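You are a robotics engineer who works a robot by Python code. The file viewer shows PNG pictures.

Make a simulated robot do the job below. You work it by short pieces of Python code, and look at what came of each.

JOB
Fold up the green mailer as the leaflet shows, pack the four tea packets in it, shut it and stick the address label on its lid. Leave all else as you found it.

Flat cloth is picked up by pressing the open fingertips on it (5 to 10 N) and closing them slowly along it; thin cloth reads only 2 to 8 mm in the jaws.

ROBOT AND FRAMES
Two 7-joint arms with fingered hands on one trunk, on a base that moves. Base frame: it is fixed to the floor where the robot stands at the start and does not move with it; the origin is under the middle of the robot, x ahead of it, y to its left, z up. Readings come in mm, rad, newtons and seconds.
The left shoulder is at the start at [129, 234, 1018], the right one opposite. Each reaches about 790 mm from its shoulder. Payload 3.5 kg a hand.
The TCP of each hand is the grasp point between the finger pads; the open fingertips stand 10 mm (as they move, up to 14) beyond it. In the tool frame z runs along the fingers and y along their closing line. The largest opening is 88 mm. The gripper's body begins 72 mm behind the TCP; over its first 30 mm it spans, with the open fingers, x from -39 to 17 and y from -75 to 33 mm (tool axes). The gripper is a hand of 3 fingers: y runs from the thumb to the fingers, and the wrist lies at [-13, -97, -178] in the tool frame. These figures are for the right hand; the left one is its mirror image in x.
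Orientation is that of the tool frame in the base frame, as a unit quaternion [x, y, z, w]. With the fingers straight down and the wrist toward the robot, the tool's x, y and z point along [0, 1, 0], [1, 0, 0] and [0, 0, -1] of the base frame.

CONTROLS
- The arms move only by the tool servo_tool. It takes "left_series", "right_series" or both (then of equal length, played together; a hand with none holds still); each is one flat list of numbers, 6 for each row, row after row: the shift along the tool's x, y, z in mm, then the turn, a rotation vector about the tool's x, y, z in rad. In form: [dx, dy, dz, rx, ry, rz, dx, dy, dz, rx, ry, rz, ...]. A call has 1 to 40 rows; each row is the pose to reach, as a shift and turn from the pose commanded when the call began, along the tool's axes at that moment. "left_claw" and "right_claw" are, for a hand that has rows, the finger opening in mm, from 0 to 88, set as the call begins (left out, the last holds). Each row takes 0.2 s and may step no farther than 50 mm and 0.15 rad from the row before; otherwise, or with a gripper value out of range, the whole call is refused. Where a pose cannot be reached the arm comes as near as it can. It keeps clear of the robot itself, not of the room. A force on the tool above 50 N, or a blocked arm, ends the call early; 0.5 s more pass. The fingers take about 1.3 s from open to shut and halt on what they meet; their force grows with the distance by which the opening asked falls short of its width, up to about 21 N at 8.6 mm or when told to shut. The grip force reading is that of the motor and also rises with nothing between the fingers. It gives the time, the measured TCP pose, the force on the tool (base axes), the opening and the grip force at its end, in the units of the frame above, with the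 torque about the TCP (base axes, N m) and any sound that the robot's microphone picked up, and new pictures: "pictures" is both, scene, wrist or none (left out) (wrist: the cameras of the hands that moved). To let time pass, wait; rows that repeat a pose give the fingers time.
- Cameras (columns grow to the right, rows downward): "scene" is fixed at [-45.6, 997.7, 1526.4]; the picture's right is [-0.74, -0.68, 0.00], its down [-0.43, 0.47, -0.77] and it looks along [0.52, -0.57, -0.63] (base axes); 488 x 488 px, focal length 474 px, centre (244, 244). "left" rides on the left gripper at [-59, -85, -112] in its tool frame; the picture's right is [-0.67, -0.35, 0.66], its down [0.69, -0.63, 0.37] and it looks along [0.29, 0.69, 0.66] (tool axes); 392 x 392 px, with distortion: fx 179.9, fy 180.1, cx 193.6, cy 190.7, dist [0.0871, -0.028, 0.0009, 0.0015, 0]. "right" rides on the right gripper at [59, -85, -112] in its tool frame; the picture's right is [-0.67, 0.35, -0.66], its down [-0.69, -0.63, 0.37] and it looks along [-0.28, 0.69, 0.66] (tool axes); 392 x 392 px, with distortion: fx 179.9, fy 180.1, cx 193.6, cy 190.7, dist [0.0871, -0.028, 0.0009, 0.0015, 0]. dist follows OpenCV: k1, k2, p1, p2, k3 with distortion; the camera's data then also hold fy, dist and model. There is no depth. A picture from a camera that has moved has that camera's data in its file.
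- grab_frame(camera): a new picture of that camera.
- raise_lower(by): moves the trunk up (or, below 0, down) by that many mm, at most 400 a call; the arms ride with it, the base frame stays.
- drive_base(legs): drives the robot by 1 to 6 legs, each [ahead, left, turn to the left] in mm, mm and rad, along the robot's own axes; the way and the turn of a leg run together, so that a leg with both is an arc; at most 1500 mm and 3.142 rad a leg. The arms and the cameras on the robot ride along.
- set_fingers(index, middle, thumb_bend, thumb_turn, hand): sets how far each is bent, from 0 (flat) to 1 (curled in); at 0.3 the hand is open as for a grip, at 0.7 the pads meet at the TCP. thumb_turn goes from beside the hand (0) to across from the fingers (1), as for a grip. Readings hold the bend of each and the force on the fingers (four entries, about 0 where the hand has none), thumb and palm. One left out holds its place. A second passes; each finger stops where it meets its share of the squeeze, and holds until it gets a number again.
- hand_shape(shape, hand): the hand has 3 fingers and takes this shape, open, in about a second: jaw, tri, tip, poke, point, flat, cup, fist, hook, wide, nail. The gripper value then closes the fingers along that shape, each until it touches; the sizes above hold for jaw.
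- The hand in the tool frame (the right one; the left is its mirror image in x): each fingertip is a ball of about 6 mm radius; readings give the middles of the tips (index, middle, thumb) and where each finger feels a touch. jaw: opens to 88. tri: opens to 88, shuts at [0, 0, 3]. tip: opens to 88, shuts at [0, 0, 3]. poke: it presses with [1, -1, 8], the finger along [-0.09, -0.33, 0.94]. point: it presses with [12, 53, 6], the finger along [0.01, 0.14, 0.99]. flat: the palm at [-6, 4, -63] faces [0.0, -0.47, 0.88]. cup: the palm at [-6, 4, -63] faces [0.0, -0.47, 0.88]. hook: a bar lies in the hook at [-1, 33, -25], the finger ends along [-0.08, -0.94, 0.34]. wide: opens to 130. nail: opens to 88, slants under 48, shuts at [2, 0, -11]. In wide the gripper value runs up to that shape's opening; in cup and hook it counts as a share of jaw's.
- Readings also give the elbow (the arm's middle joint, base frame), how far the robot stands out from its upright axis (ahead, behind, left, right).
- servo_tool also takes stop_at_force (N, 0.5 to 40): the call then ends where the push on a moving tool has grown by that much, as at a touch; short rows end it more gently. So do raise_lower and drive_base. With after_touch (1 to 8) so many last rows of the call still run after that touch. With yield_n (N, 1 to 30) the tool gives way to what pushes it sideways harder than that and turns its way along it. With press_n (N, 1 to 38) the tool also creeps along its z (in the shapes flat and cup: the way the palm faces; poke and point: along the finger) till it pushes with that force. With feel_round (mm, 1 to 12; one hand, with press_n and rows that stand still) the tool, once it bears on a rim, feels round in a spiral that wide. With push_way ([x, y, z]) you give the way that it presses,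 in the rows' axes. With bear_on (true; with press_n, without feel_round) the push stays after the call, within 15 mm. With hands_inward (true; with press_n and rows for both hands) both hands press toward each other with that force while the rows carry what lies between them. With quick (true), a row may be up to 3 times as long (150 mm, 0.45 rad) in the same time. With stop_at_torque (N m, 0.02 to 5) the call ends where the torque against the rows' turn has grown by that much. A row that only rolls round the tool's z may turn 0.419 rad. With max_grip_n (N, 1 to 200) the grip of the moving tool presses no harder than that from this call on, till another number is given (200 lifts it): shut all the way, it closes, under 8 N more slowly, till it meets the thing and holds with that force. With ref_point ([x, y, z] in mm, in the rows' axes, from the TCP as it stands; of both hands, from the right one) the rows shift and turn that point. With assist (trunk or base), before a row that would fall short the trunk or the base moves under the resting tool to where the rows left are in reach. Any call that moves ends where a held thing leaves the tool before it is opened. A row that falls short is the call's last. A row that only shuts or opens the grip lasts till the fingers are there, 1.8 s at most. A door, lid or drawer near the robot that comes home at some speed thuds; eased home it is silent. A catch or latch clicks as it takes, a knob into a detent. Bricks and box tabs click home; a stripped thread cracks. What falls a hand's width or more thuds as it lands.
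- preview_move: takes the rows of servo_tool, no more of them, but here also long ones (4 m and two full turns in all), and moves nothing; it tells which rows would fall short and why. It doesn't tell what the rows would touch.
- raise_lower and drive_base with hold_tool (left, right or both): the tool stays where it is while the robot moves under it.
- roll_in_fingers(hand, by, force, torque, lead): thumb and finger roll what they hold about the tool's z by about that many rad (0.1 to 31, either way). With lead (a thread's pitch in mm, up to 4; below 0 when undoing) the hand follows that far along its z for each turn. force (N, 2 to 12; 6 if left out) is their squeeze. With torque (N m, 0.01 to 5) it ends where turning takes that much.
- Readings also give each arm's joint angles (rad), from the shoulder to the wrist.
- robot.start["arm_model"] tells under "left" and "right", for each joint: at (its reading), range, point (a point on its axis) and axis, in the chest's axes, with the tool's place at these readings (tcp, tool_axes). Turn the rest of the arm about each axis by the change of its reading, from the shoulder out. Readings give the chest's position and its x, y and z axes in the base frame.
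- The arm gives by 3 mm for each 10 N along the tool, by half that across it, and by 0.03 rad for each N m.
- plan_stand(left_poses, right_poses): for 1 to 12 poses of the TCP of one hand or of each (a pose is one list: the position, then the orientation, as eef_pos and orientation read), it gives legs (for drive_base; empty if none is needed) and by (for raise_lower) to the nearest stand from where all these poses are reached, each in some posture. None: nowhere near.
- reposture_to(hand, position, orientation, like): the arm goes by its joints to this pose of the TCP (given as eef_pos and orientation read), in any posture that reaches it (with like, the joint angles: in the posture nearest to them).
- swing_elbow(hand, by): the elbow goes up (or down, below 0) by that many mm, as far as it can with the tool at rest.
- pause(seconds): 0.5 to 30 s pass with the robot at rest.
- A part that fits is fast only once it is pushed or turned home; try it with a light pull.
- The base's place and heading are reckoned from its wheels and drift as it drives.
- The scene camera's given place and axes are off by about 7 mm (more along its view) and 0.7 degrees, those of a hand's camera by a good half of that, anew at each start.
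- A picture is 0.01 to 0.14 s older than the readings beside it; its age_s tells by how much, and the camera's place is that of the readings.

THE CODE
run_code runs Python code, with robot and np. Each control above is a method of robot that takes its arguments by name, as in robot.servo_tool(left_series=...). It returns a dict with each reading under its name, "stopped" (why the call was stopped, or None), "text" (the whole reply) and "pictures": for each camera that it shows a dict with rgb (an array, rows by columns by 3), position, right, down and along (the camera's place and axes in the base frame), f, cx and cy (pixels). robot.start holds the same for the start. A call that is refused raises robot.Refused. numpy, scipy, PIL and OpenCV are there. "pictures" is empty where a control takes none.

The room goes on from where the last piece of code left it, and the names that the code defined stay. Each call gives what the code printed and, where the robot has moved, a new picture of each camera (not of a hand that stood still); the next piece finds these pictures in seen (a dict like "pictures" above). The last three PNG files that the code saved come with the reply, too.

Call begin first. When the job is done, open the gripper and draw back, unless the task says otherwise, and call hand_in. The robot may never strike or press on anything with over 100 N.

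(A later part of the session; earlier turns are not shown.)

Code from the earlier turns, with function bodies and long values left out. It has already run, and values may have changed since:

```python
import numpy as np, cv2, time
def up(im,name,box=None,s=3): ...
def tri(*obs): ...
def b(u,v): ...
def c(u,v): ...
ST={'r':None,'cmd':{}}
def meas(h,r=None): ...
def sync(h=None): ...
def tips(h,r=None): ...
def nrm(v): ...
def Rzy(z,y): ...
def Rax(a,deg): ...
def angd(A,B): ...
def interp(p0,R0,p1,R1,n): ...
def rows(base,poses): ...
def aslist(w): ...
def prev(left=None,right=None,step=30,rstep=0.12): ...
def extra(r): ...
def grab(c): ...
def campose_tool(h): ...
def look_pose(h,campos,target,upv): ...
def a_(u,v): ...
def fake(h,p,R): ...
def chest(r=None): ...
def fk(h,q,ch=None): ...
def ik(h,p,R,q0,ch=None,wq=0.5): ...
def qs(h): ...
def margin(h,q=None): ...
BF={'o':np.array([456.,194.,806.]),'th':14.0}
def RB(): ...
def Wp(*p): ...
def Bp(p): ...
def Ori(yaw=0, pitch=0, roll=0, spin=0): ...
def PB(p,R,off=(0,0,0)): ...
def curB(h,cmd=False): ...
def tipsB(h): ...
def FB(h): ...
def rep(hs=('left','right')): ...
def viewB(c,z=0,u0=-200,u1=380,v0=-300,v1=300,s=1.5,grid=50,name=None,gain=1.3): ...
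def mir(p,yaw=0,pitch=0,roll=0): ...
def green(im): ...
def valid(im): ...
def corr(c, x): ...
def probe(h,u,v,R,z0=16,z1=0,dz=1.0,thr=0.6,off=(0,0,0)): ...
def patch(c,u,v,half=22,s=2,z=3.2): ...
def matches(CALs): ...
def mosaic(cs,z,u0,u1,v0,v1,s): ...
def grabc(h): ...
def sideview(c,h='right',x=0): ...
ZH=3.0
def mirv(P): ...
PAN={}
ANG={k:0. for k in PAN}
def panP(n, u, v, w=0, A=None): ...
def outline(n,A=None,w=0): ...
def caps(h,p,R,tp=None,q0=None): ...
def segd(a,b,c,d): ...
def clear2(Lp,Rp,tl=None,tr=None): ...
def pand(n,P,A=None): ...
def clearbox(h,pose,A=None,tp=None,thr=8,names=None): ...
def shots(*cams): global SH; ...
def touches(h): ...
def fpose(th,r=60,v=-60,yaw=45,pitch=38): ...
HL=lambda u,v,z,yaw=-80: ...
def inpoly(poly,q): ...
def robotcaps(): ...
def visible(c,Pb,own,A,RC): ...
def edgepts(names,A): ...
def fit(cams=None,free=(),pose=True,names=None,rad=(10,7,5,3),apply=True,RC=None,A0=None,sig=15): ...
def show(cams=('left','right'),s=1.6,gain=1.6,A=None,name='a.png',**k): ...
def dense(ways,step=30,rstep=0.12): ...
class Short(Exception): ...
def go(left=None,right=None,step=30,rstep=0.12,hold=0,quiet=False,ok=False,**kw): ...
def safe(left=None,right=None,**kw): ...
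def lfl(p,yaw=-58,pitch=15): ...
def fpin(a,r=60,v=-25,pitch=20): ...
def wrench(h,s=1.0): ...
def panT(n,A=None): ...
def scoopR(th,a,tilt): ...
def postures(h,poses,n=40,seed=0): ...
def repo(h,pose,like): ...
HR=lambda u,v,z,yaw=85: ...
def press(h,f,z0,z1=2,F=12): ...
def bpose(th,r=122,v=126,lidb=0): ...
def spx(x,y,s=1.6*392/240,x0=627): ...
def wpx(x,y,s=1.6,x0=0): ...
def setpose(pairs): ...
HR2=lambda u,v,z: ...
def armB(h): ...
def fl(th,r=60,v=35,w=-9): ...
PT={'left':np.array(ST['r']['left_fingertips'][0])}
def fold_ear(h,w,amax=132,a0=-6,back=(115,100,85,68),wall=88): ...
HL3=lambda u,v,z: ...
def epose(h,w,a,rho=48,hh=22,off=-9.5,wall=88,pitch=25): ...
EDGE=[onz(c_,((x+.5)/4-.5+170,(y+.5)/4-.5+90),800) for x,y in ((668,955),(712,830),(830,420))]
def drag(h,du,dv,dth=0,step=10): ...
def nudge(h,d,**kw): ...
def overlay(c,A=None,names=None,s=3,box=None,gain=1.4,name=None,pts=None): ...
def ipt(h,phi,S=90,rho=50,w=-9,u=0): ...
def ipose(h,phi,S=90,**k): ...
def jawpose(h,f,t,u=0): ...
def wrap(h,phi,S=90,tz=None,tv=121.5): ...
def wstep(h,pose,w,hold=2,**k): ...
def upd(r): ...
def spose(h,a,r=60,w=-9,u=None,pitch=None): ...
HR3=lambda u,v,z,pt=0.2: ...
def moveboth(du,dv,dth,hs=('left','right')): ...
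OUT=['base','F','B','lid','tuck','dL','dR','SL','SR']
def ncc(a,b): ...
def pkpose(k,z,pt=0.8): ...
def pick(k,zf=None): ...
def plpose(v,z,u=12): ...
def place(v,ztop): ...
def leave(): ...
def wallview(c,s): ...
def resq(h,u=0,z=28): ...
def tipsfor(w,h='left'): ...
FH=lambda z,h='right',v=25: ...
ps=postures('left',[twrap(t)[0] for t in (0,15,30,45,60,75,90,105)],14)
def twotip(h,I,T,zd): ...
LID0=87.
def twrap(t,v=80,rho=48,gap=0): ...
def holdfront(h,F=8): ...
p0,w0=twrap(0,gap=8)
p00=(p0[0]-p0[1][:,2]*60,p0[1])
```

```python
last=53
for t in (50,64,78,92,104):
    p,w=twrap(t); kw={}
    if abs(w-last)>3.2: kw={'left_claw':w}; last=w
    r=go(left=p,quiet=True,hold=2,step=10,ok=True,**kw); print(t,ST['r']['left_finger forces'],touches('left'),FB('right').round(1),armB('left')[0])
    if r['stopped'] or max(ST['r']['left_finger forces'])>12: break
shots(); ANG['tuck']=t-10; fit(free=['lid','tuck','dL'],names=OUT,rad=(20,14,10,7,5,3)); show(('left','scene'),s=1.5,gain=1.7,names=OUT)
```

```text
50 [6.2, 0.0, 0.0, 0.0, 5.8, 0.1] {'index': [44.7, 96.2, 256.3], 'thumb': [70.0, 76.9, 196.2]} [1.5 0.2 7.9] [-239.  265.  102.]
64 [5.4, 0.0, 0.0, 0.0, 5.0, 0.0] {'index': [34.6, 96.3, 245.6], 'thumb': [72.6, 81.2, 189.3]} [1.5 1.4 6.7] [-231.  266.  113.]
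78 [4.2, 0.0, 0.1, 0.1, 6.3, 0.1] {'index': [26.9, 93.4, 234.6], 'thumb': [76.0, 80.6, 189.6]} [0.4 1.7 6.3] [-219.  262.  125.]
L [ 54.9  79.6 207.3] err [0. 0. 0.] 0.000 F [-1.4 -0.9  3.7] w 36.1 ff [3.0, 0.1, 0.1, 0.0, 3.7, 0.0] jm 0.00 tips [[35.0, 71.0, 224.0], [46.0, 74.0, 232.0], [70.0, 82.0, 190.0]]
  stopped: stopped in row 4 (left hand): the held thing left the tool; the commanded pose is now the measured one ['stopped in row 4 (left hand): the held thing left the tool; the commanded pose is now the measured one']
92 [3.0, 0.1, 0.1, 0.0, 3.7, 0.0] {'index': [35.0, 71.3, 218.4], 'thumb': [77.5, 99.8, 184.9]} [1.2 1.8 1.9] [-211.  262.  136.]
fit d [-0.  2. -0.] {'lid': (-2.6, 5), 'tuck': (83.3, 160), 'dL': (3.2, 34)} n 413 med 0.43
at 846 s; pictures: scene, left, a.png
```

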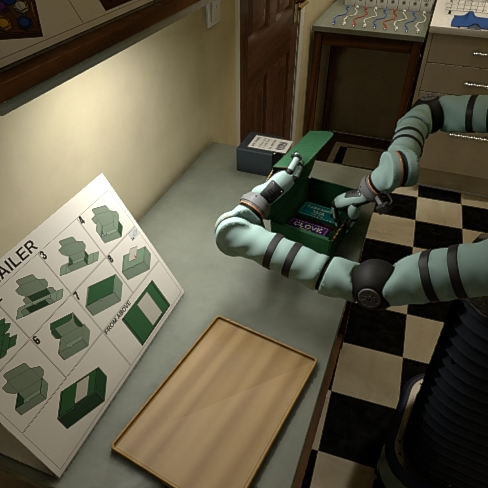

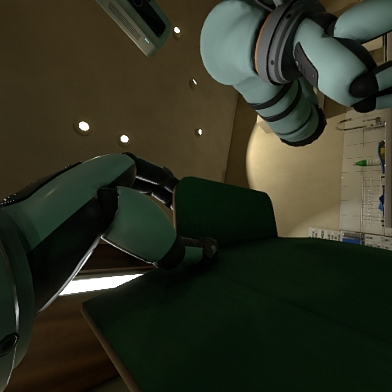

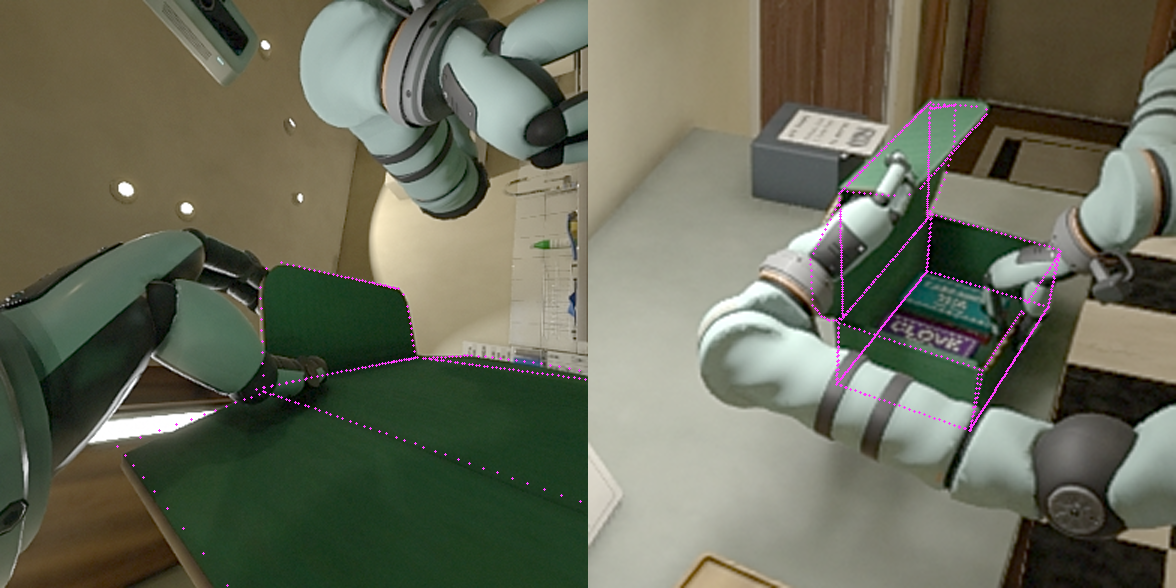

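```python
print(qs('left'))
for k in range(3):
    r=nudge('left',[-1,0,-5.5],hold=2,ok=True,quiet=True); print(ST['r']['left_finger forces'],touches('left'),FB('right').round(1))
    shots('left','scene'); ANG['tuck']+=6; fit(free=['lid','tuck'],names=['lid','tuck','dL','dR'],pose=False,rad=(14,10,7,5,3))
    if ANG['tuck']>101: break
```

```text
[ 1.063  0.223  0.213  0.843  2.861 -2.096 -1.489]
[4.0, 0.1, 0.1, 0.0, 4.3, 0.0] {'index': [34.6, 69.5, 214.6], 'thumb': [78.7, 81.0, 181.9]} [2.2 1.8 3.2]
fit d [ 0. -0.  0.] {'lid': (-2.8, 5), 'tuck': (90.8, 158)} n 234 med 0.47
[3.8, 0.0, 0.0, 0.1, 4.4, 0.1] {'index': [33.0, 69.8, 208.8], 'thumb': [77.4, 80.6, 177.5]} [0.9 1.  2.6]
fit d [ 0. -0.  0.] {'lid': (-2.8, 5), 'tuck': (97.8, 157)} n 238 med 0.44
[3.3, 0.1, 0.0, 0.0, 3.5, 0.1] {'index': [32.4, 69.4, 204.9], 'thumb': [78.0, 81.3, 171.5]} [1.9 1.7 1.8]
fit d [ 0. -0.  0.] {'lid': (-2.5, 5), 'tuck': (104.8, 157)} n 241 med 0.46
at 849 s; pictures: scene, left
```

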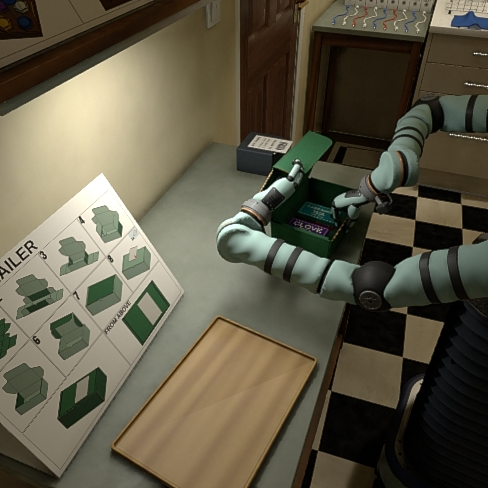

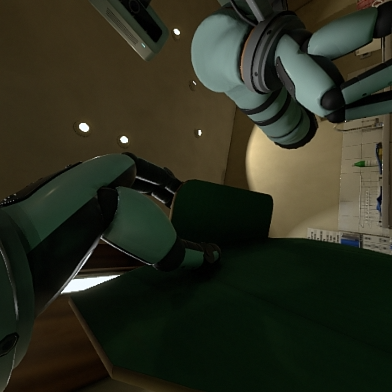

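```python
nudge('left',[-1,0,16],hold=1,ok=True,quiet=True)
p,w=twrap(58,gap=6); go(left=p,left_claw=w+3,quiet=True,hold=2,step=10,ok=True); print(ST['r']['left_finger forces'])
safe(left=[(p[0]-p[1][:,2]*50,p[1]),PB((0,200,230),Rzy([0.2,-0.9,-0.4],[0,0,1])),PB((-10,250,150),Ori(-85,20))],quiet=True)
upd(robot.hand_shape(shape='point',hand='left')); upd(robot.pause(seconds=0.7)); PT['left']=np.array(ST['r']['left_fingertips'][0])
sync('right'); nudge('right',[0,0,-3],hold=1)
shots(); ANG['tuck']=73; fit(free=['B','lid','tuck','dL','dR'],names=OUT,rad=(14,10,7,5,3))
def dpose(h,a,sl=52,d=44,off=-9.5,lid=None):
    s=1 if h=='left' else -1; n='d'+('L' if s>0 else 'R')
    A=dict(ANG,**{n:a}); A['lid']=(88-ANG['B']) if lid is None else lid
    return PB(panP(n,143.6+sl,s*(101.6+d),off,A),Ori(-s*np.interp(a,[0,100],[100,82]),np.interp(a,[0,100],[42,32])),PT[h])
for a in (0,30,60,95): print(a,clearbox('left',dpose('left',a),dict(ANG,dL=a),thr=6),clear2(dpose('left',a),ST['cmd']['right'])[0])
print(prev(left=[dpose('left',-8,d=90,off=-12)]+[dpose('left',a) for a in (-5,30,60,95)]))
```

```text
[0.1, 0.0, 0.0, 0.0, 0.1, 0.0]
R [-70.4  22.3  44.5] err [ 1.1 -0.5  0.5] 0.001 F [-1.2 -1.6  7.8] w 0.0 ff [17.4, 4.3, 0.0, 0.0, 22.0, 0.0] jm 0.60 tips [[-67.0, 27.0, 40.0], [-67.0, 13.0, 41.0], [-76.0, 23.0, 42.0]]
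fit d [1.1 0.4 0.2] {'B': (85.4, 54), 'lid': (-0.0, 5), 'tuck': (67.7, 152), 'dL': (3.5, 34), 'dR': (4.1, 53)} n 566 med 0.34
0 [('index', 'dL', -4)] [(159, 'index', 'index'), (159, 'index', 'palm')]
30 [('index', 'dL', -4)] [(142, 'index', 'index'), (142, 'index', 'palm')]
60 [('index', 'dL', -3)] [(120, 'index', 'index'), (120, 'index', 'palm')]
95 [('index', 'dL', -1)] [(94, 'index', 'index'), (94, 'index', 'palm')]
left hand would fall short: row 4, 5, 6, 7, 8, 9 (row 4: the arm is stretched; short by 26.0 mm and 0.087 rad; another posture of the arm reaches the last pose; with assist the robot looks for a place from which the rows are in reach)
left fingertips at the last pose, as now bent (base frame): [[466.0, 303.0, 929.0], [458.0, 381.0, 938.0], [451.0, 335.0, 934.0]]
at 859 s; pictures: scene, left
```

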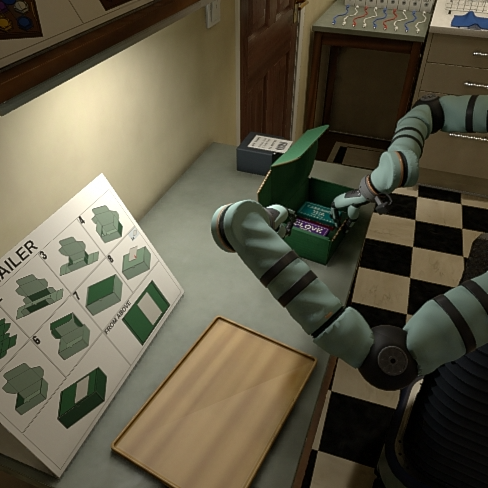

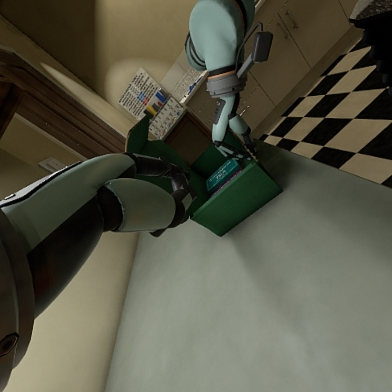

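```python
nudge('right',[0,0,2.5],quiet=True); drag('right',-30,0)
r=upd(robot.raise_lower(by=-30,hold_tool='both')); sync(); 
for k in range(6):
    nudge('right',[0,0,-1],quiet=True,hold=1)
    if FB('right')[2]>8.5: break
rep(); shots(); fit(free=['B','F','lid','tuck','dL','dR'],names=OUT,rad=(14,10,7,5,3)); print([Bp(p).round() for p in EDGE])
def dpose(h,a,sl=52,d=44,off=-9.5,lid=None):
    s=1 if h=='left' else -1; n='d'+('L' if s>0 else 'R')
    A=dict(ANG,**{n:a}); A['lid']=(88-ANG['B']) if lid is None else lid
    return PB(panP(n,143.6+sl,s*(101.6+d),off,A),Ori(-s*np.interp(a,[0,100],[96,82]),np.interp(a,[0,100],[38,32])),PT[h])
print(prev(left=[dpose('left',-8,d=85,off=-16)]+[dpose('left',a) for a in (-10,30,60,95)]))
```

```text
R [-101.1   23.    46.6] err [1.5 0.3 0.1] 0.002 F [ 1.  -0.1  0.8] w 0.0 ff [15.6, 5.6, 0.1, 0.0, 19.8, 0.0] jm 0.50 tips [[-98.0, 28.0, 42.0], [-96.0, 14.0, 43.0], [-107.0, 22.0, 44.0]]
L [ 19.7 250.7 149.5] err [-0.3  0.3 -1. ] 0.005 F [ 0.   1.3 -0.2] w 0.0 ff [0.0, 0.1, 0.0, 0.0, 0.0, 0.0] jm 0.34 tips [[12.0, 200.0, 168.0], [26.0, 273.0, 193.0], [6.0, 233.0, 180.0]]
R [-72.6  22.8  45.6] err [-0.3  0.7  3. ] 0.005 F [-0.6 -1.3  9.8] w 0.0 ff [16.5, 5.0, 0.0, 0.0, 21.7, 0.0] jm 0.43 tips [[-72.0, 29.0, 43.0], [-68.0, 14.0, 42.0], [-79.0, 23.0, 43.0]]
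fit d [2.1 7.7 6.4] {'B': (85.7, 65), 'F': (87.9, 138), 'lid': (-0.3, 5), 'tuck': (66.8, 172), 'dL': (2.2, 35), 'dR': (2.9, 52)} n 589 med 0.29
[array([-100.,  281.,    0.]), array([-101.,  187.,    0.]), array([ -87., -236.,    0.])]
every row is in reach
left fingertips at the last pose, as now bent (base frame): [[424.0, 303.0, 928.0], [407.0, 379.0, 938.0], [405.0, 333.0, 933.0]]
at 864 s; pictures: scene, right
```

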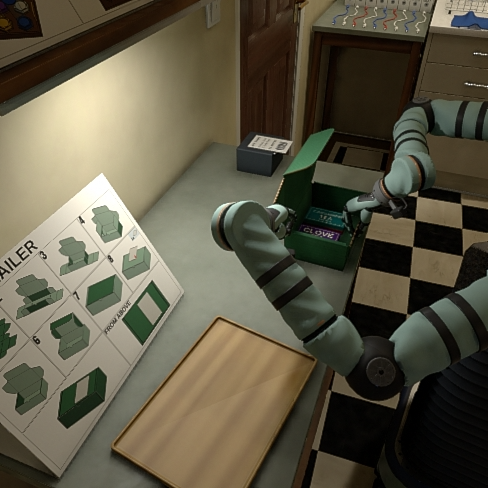

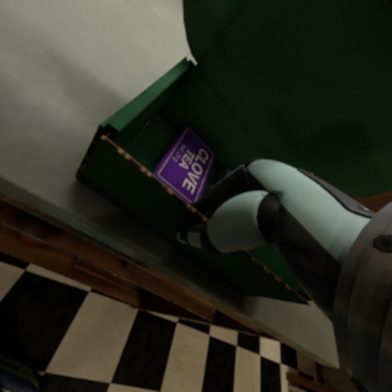

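```python
FH=lambda z,h='right',v=55: PB((-73.5,v if h=='right' else -v,z),Ori(0,-2))
def letgo(h,z=130):
    nudge(h,[0,0,3],quiet=True); p,R=ST['cmd'][h]
    go(**{h:(p,R),h+'_claw':30},hold=4,quiet=True,ok=True); p,R=ST['cmd'][h]; safe(**{h:(np.r_[p[:2],800+z],R)},quiet=True,step=20)
letgo('right',110); sync('right')
shots(); fit(free=['B','F','lid'],names=OUT)
holdfront('right',10)
def fold_dust(h,amax=100):
    n='d'+('L' if h=='left' else 'R'); o='right' if h=='left' else 'left'
    safe(**{h:[dpose(h,-4,d=88,off=-22),dpose(h,-4,off=-20)]},quiet=True,step=20)
    for a in (0,15,30,45,60,75,88,amax):
        safe(**{h:dpose(h,a)},quiet=True,hold=1,step=10); print(a,ST['r'][h+'_finger forces'][:5],touches(h),FB(o).round(1))
        if max(ST['r'][h+'_finger forces'])>6: break
    shots(); ANG[n]=a-8; fit(free=['B','lid',n],names=OUT,rad=(20,14,10,7,5,3))
fold_dust('left'); show(('left','right','scene'),s=1.3,gain=1.7,names=OUT)
```

```text
fit d [-0.1  0.8 -0.1] {'B': (86.7, 70), 'F': (87.8, 191), 'lid': (-2.0, 7)} n 717 med 0.36
{'index': [-74.5, 59.7, 44.8], 'middle': [-74.8, 45.4, 43.9], 'thumb': [-77.5, 53.8, 45.2]}
R [-74.7  53.4  46.8] err [-1.2 -1.6  3.8] 0.008 F [ 1.4 -0.7 10.6] w 0.0 ff [14.0, 8.9, 0.0, 0.1, 19.9, 0.0] jm 0.48 tips [[-72.0, 59.0, 45.0], [-72.0, 44.0, 44.0], [-82.0, 54.0, 45.0]]
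0 [0.1, 0.0, 0.0, 0.0, 0.0] {} [ 1.  -0.8 11.3]
15 [0.8, 0.0, 0.0, 0.0, 0.0] {'index': [67.8, 143.9, 126.2]} [ 1.7 -0.7  9.6]
30 [1.3, 0.1, 0.0, 0.0, 0.0] {'index': [57.4, 142.4, 127.0]} [ 0.2 -0.2 10.6]
45 [2.6, 0.0, 0.0, 0.1, 0.0] {'index': [47.9, 135.3, 125.7]} [-2.6  1.7  9.8]
60 [3.0, 0.0, 0.0, 0.1, 0.0] {'index': [38.2, 128.3, 126.2]} [-2.5  2.4  8.2]
75 [5.2, 0.0, 0.0, 0.0, 0.0] {'index': [33.3, 119.8, 127.1]} [-2.4 -0.7  8.8]
88 [4.0, 0.0, 0.0, 0.0, 0.0] {'index': [26.7, 108.6, 128.4]} [-2.7 -0.8  9.4]
100 [3.5, 0.0, 0.0, 0.0, 0.0] {'index': [31.4, 98.4, 127.7]} [-2.2 -2.  10.4]
fit d [-5.  -5.  -0.8] {'B': (55.2, 24), 'lid': (36.7, 1), 'dL': (89.2, 57)} n 450 med 0.70
at 886 s; pictures: scene, right, left, a.png
```

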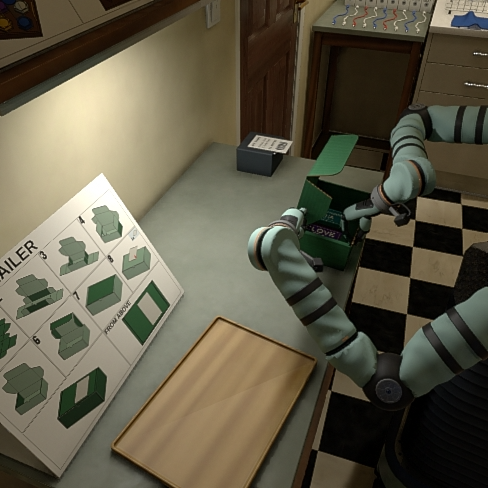

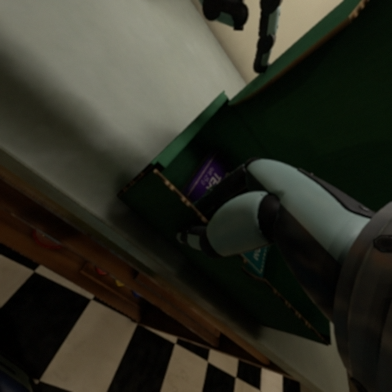

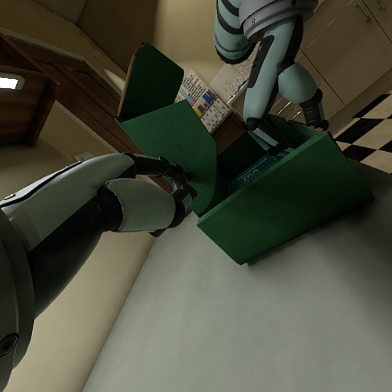

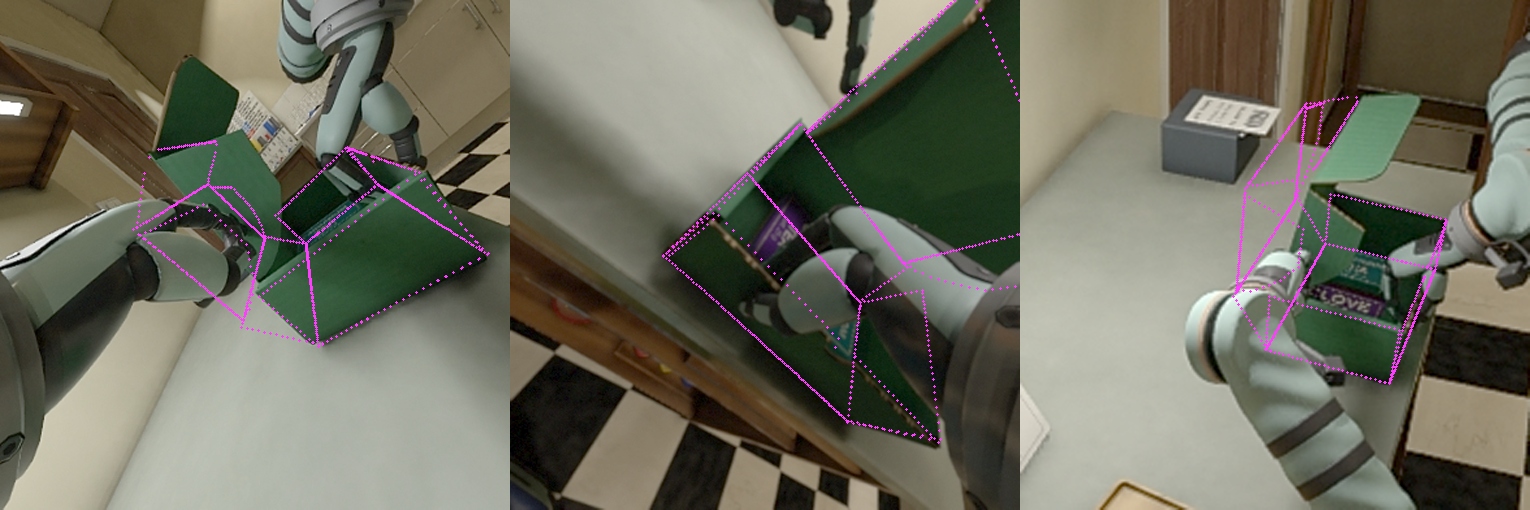

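```python
import inspect
BF['o']=np.array([432.,189.,800.]); BF['th']=20.1
ANG.update(B=87.,lid=17.,dL=88.,tuck=67.,F=88.,dR=3.)
shots()
print(SH.keys())
fit(free=['lid','dL','dR','tuck'],names=OUT,rad=(14,10,7,5,3))
print(BF,ANG); print(OUT)
show(('left','right','scene'),s=1.6)
rep(['left','right'])
```

```text
dict_keys(['scene', 'left', 'right'])
fit d [-5.1 -1.4 -0.6] {'lid': (17.8, 5), 'dL': (86.3, 103), 'dR': (-16.1, 27), 'tuck': (52.5, 149)} n 574 med 0.64
{'o': array([427.737, 185.92 , 800.   ]), 'th': np.float64(19.52453893767355)} {'base': 0.0, 'F': 88.0, 'B': 87.0, 'lid': np.float64(17.830697206002178), 'tuck': np.float64(52.47439204181419), 'eBL': 90, 'eFL': 90, 'SL': np.float64(90.26931381808531), 'TL': 89, 'IL': 89, 'dL': np.float64(86.25524154190987), 'eBR': 90, 'eFR': 90, 'SR': np.float64(91.41985205115942), 'TR': 89, 'IR': 89, 'dR': np.float64(-16.114252170314284), 'roll': 0.0, 'dz': 0.0}
['base', 'F', 'B', 'lid', 'tuck', 'dL', 'dR', 'SL', 'SR']
L [ 39.8 156.  100.3] err [-0.3  2.1 -1.6] 0.005 F [ 1.1  3.7 -0.4] w 0.0 ff [3.5, 0.0, 0.0, 0.0, 0.0, 0.0] jm 0.73 tips [[35.0, 110.0, 128.0], [44.0, 187.0, 138.0], [27.0, 144.0, 134.0]]
R [-69.8  56.5  45.5] err [-0.8 -1.9  2.5] 0.006 F [-2.2 -2.  10.4] w 0.0 ff [12.7, 8.2, 0.1, 0.0, 21.4, 0.1] jm 0.48 tips [[-67.0, 59.0, 44.0], [-67.0, 47.0, 43.0], [-76.0, 56.0, 44.0]]
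at 886 s; pictures: a.png
```

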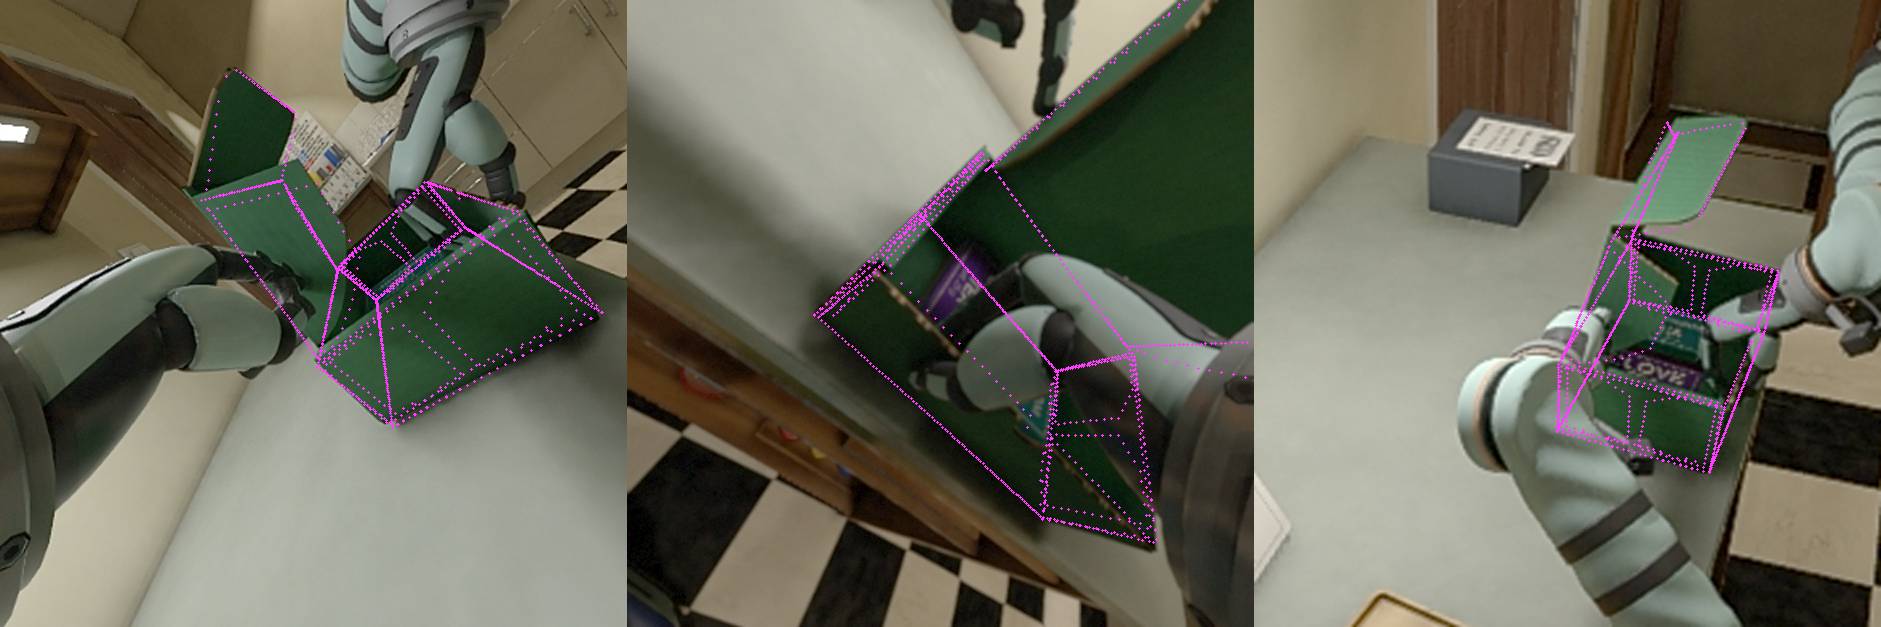

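```python
from PIL import Image
def raw(cams=('left','right','scene'),s=2,name='raw.png',gain=1.5):
    ims=[cv2.resize(np.clip(SH[c]['rgb'].astype(float)*gain,0,255).astype(np.uint8),(int(392*s),int(392*s)),interpolation=cv2.INTER_CUBIC) for c in cams]
    Image.fromarray(np.hstack(ims)).save(name)
import cv2
raw(('left','scene'),2.4)
ANG.update(B=87.,lid=10.,dL=88.,tuck=67.,F=88.,dR=3.)
show(('left','scene'),s=2.4)
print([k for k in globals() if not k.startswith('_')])
```

```text
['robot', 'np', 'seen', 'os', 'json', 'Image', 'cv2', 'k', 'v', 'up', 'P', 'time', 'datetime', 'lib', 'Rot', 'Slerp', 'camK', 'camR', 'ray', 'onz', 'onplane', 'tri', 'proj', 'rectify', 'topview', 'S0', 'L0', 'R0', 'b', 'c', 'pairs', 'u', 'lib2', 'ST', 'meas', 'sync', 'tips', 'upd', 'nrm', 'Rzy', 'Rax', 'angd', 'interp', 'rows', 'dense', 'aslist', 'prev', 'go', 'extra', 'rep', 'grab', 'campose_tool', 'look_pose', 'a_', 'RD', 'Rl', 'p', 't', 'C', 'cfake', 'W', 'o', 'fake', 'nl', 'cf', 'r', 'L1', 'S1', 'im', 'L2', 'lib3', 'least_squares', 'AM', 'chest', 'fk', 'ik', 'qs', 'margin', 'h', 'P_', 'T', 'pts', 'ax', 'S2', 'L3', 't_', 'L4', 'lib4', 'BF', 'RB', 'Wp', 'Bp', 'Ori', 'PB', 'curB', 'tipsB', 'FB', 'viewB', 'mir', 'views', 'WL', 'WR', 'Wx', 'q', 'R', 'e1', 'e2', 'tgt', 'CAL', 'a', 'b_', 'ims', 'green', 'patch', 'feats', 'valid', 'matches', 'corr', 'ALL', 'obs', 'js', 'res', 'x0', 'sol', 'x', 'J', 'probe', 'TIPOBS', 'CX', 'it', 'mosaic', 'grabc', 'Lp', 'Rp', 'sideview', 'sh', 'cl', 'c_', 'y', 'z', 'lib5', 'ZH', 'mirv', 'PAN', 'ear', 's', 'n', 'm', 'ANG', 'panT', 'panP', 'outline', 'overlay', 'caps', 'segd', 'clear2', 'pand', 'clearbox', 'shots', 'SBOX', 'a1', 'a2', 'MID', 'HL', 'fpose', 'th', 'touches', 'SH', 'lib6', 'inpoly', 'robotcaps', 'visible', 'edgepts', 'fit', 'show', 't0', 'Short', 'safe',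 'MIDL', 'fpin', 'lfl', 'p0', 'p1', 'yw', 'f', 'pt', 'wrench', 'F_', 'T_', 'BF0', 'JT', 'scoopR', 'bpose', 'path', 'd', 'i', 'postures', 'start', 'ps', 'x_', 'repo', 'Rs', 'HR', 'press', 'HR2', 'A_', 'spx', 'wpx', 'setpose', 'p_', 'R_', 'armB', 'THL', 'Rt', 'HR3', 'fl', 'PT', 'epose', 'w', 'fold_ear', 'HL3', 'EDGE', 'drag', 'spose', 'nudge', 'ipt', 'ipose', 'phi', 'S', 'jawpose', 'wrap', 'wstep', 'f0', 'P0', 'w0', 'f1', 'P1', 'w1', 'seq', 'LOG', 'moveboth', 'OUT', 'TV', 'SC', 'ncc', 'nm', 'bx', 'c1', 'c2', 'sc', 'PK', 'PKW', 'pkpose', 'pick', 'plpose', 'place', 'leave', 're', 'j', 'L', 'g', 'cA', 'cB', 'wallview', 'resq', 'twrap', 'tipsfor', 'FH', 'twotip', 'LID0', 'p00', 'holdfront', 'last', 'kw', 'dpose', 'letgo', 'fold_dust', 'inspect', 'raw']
at 886 s; pictures: raw.png, a.png
```

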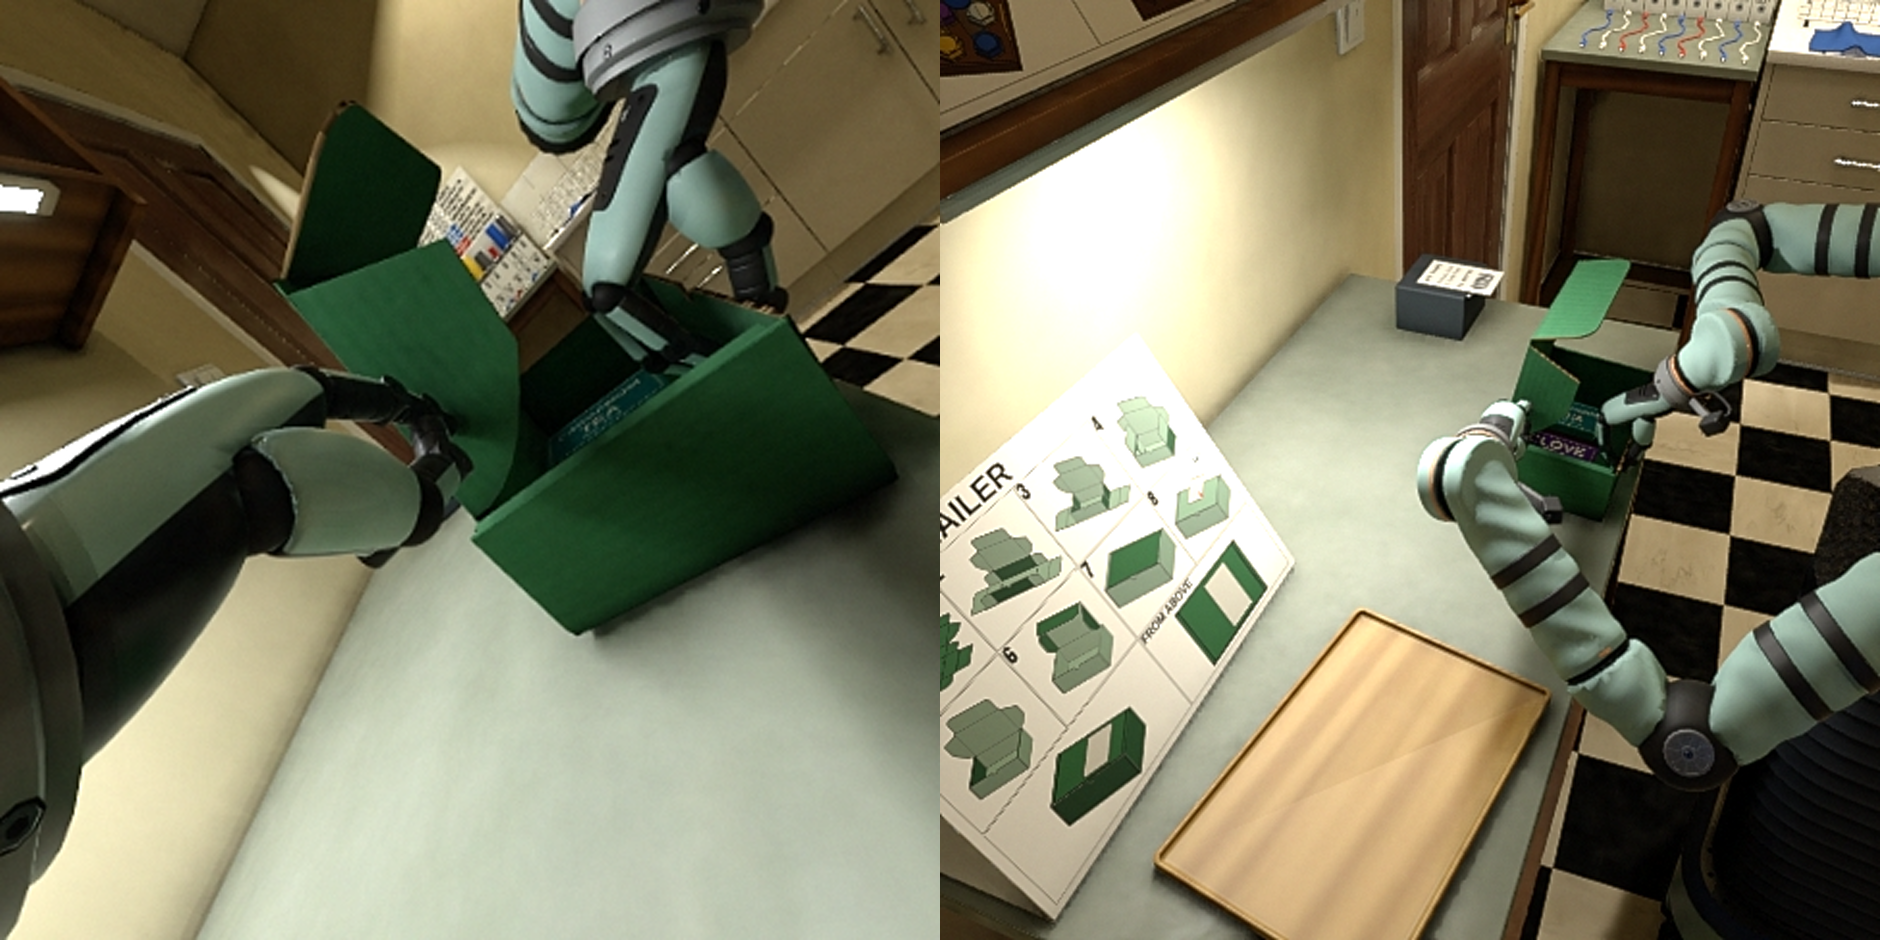

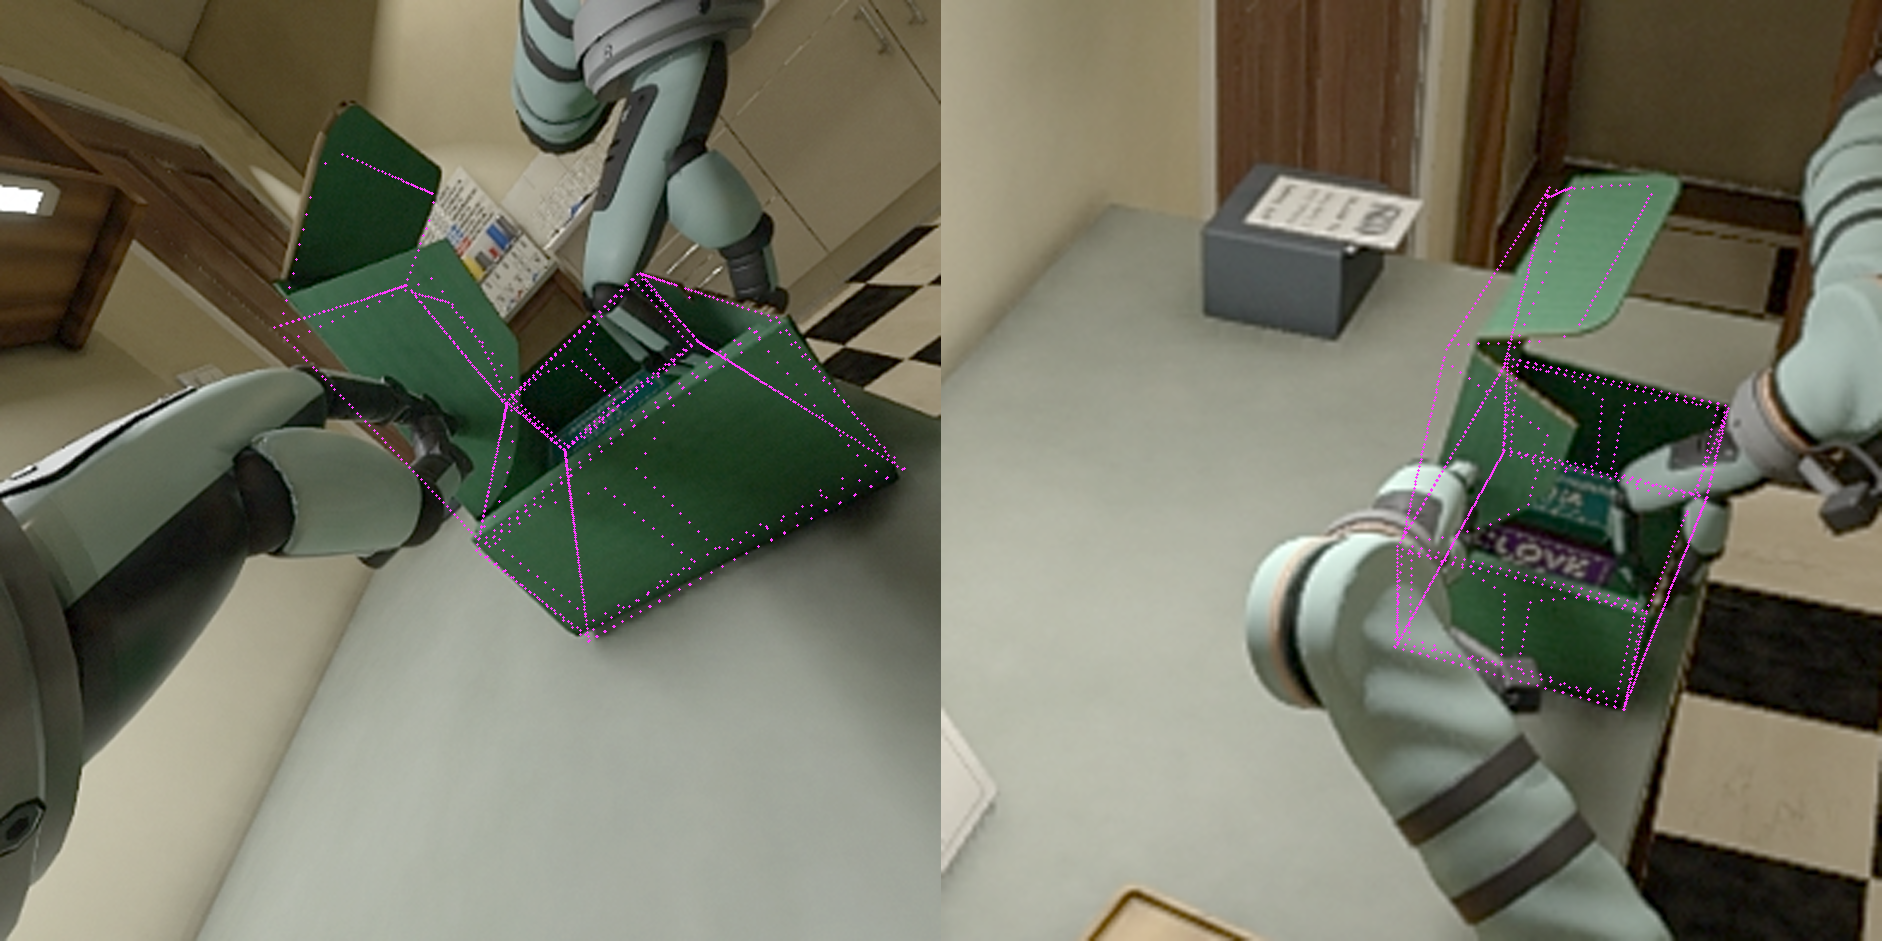

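```python
L_,S_=SH['left'],SH['scene']; ks=940/488
def TR(a,b):
    p,e=tri((L_,np.array(a)/2.4-.3),(S_,(np.array(b)-[940,0])/ks-.25)); return Bp(p).round(1),e
print('lid top left',TR((281,287),(1532,342)))
print('flap tip top',TR((447,240),(1578,380)))
print('tuck tip',TR((345,102),(1594,328)))
for lid in (15,20,25,30):
    A=dict(ANG,lid=lid); print(lid,panP('lid',277,101.6,1.5,A).round(1),panP('dL',247,166.6,1.5,A).round(1))
up(L_['rgb'],'l.png',(100,30,300,280),4); up(S_['rgb'],'s.png',(270,120,400,280),6)
```

```text
lid top left (array([ 40.9, 100.1, 215.1]), [1.4, 1.4])
flap tip top (array([-14.8,  93.1, 176.4]), [0.5, 0.5])
tuck tip (array([-21. ,  78.8, 235.5]), [0.2, 0.2])
15 [ 44.6 101.6 206.7] [-11.2 102.4 164.1]
20 [ 33.4 101.6 203.6] [-18.6 102.4 156.4]
25 [ 22.5 101.6 199.6] [-25.2 102.4 148. ]
30 [ 12.  101.6 194.7] [-31.  102.4 139.1]
at 886 s; pictures: l.png, s.png
```

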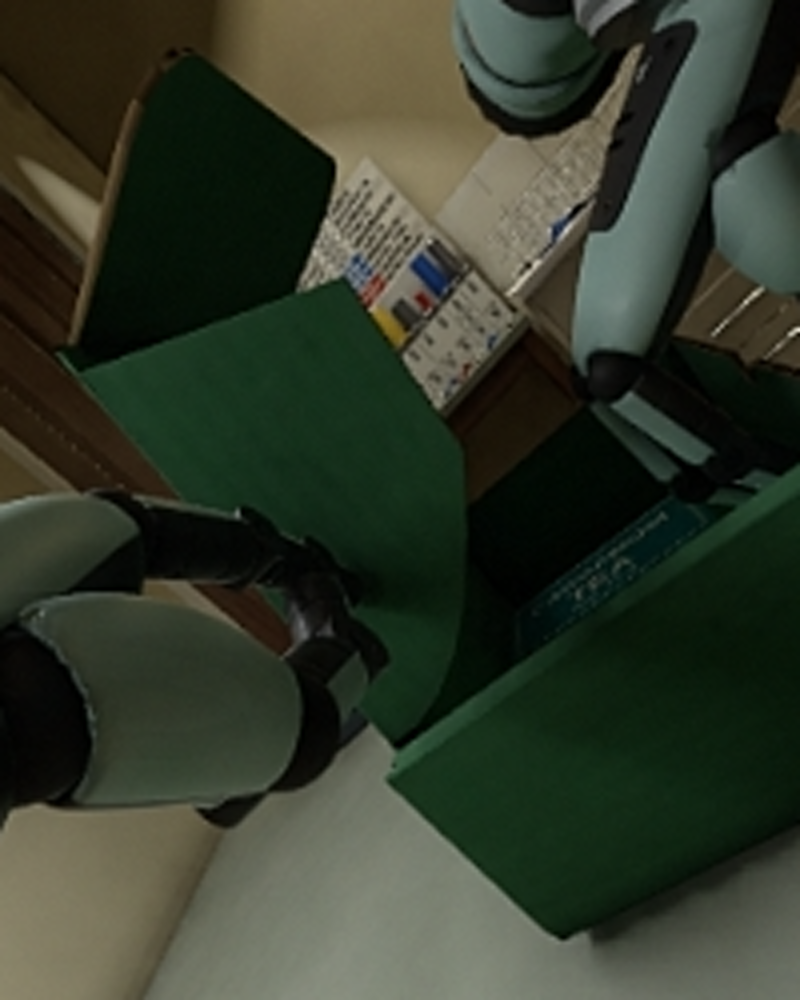

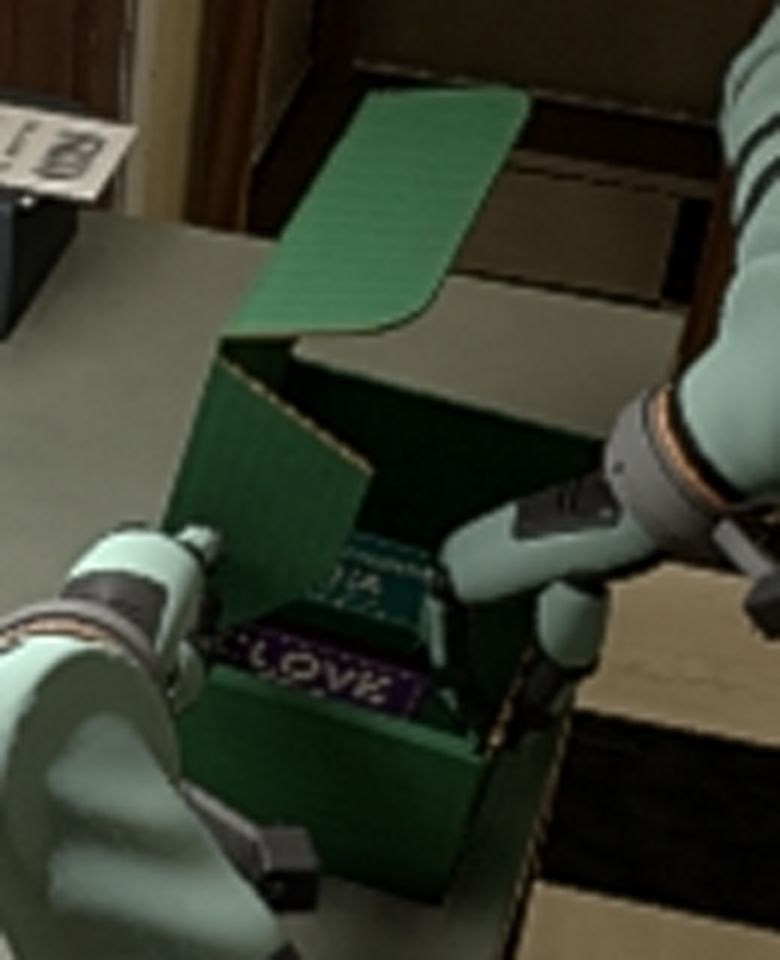

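```python
def panT(n,A=None):
    A=A or ANG
    par,hp,d,_=PAN[n]
    if par is None:
        Rr=Rax([0,1,0],-A.get('base',0))@Rax([1,0,0],A.get('roll',0)); h=np.array([-72,0,0.]); return Rr,h-Rr@h+[0,0,A.get('dz',0)]
    R0,t0=panT(par,A); h=np.array([hp[0],hp[1],ZH]); Rr=Rax(np.cross([d[0],d[1],0],[0,0,1]),A.get(n,0))
    return R0@Rr, R0@(h-Rr@h)+t0
BF['o']=np.array([432.,189.,800.]); BF['th']=20.1
ANG.update(B=87.,lid=12.,dL=95.,tuck=67.,F=88.,dR=3.,base=3.5)
print(panP('lid',277,101.6,1.5).round(1),panP('dL',247,166.6,1.5).round(1))
fit(free=['base','lid','dL','tuck'],names=OUT,rad=(10,7,5,3,3))
print(BF)
show(('left','right','scene'),s=1.6)
```

```text
[ 38.6 101.6 215.2] [-16.6  94.4 172.2]
fit d [-3.3 -1.3 -0.4] {'base': (2.7, 0), 'lid': (13.3, 5), 'dL': (95.2, 114), 'tuck': (61.5, 183)} n 601 med 0.50
{'o': array([429.367, 186.699, 800.   ]), 'th': np.float64(19.658520411647444)}
at 886 s; pictures: a.png
```

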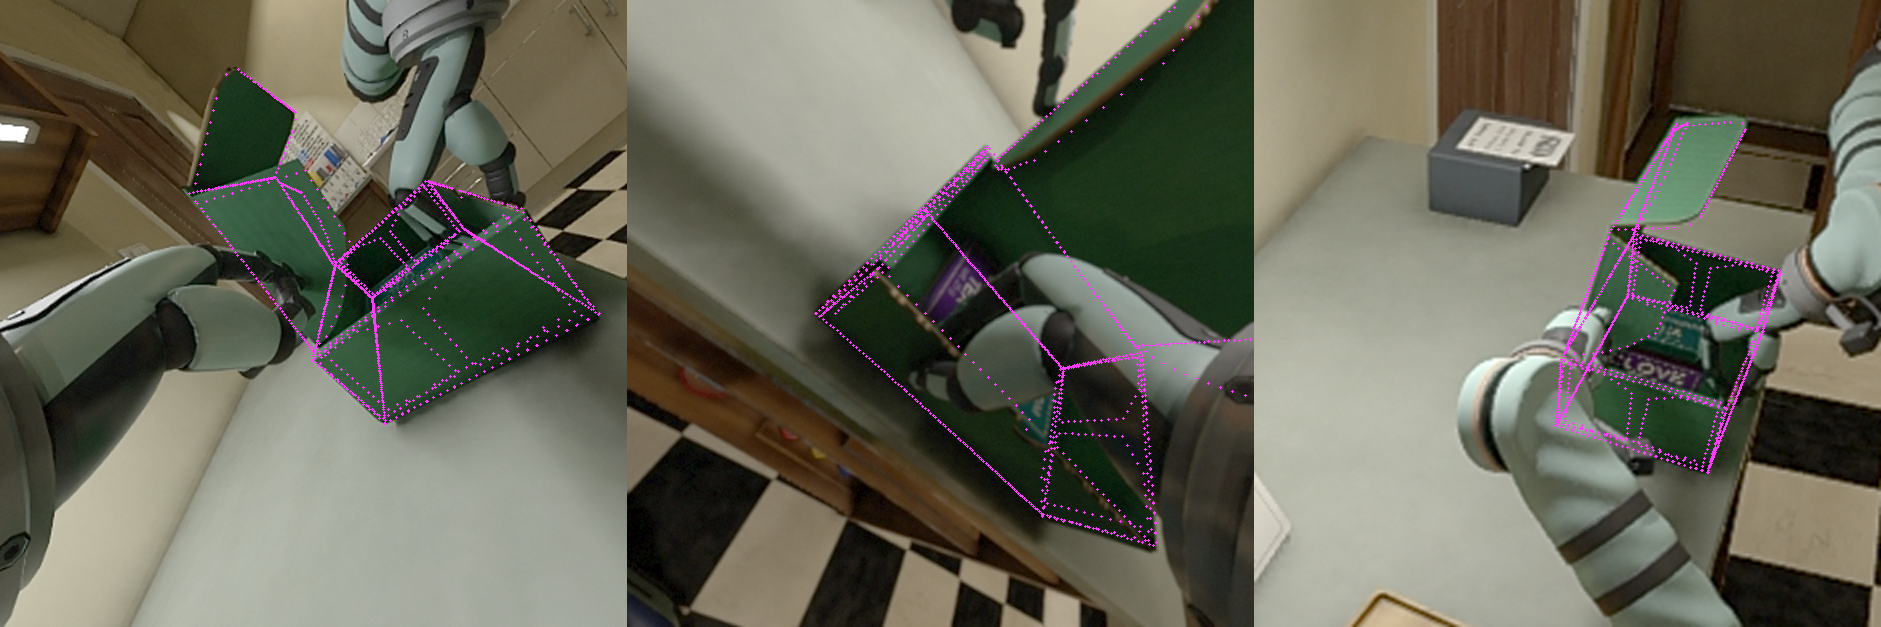

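```python
nudge('left',[6,4,0],hold=1)
nudge('left',[6,12,0],hold=1)
nudge('left',[4,20,5],hold=1)
nudge('left',[0,35,15],hold=2)
shots(); ANG.update(base=1.,lid=8.,dL=68.)
fit(free=['base','lid','dL','tuck'],names=OUT,rad=(14,10,7,5,3,3))
show(('left','right','scene'),s=1.6); rep(['left','right'])
```

```text
L [ 44.  159.8 101.6] err [-0.7  2.2 -0.3] 0.007 F [ 0.7  1.8 -0.7] w 0.0 ff [2.2, 0.0, 0.0, 0.0, 0.0, 0.0] jm 0.72 tips [[39.0, 114.0, 129.0], [48.0, 191.0, 140.0], [31.0, 148.0, 135.0]]
L [ 49.8 170.6 101.7] err [-0.9  0.9 -0.2] 0.008 F [-0.3  0.9  0. ] w 0.0 ff [0.8, 0.1, 0.0, 0.0, 0.0, 0.1] jm 0.69 tips [[45.0, 123.0, 133.0], [54.0, 201.0, 140.0], [37.0, 159.0, 135.0]]
L [ 54.3 190.3 105.7] err [-0.3  0.7 -1.2] 0.008 F [ 0.6 -0.2 -0.3] w 0.0 ff [0.0, 0.0, 0.0, 0.0, 0.0, 0.0] jm 0.64 tips [[49.0, 144.0, 134.0], [58.0, 221.0, 144.0], [41.0, 179.0, 139.0]]
L [ 54.4 226.2 120.2] err [-0.3  1.5 -1.7] 0.008 F [ 0.3  0.5 -0.1] w 0.0 ff [0.0, 0.0, 0.0, 0.0, 0.0, 0.0] jm 0.53 tips [[49.0, 180.0, 148.0], [58.0, 257.0, 158.0], [41.0, 215.0, 154.0]]
fit d [-0.2  1.1  0.2] {'base': (-0.3, 0), 'lid': (8.6, 7), 'dL': (60.9, 147), 'tuck': (62.1, 190)} n 676 med 0.44
L [ 55.4 224.9 120.2] err [-0.3  1.5 -1.7] 0.008 F [ 0.3  0.5 -0.1] w 0.0 ff [0.0, 0.0, 0.0, 0.0, 0.0, 0.0] jm 0.53 tips [[50.0, 179.0, 148.0], [59.0, 256.0, 158.0], [42.0, 213.0, 154.0]]
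R [-71.2  57.4  45.9] err [-1.  -0.2  2.9] 0.005 F [ 1.6 -0.2  9.4] w 0.0 ff [14.2, 9.2, 0.1, 0.0, 21.9, 0.0] jm 0.48 tips [[-69.0, 60.0, 44.0], [-69.0, 48.0, 43.0], [-78.0, 56.0, 44.0]]
at 889 s; pictures: scene, left, a.png
```

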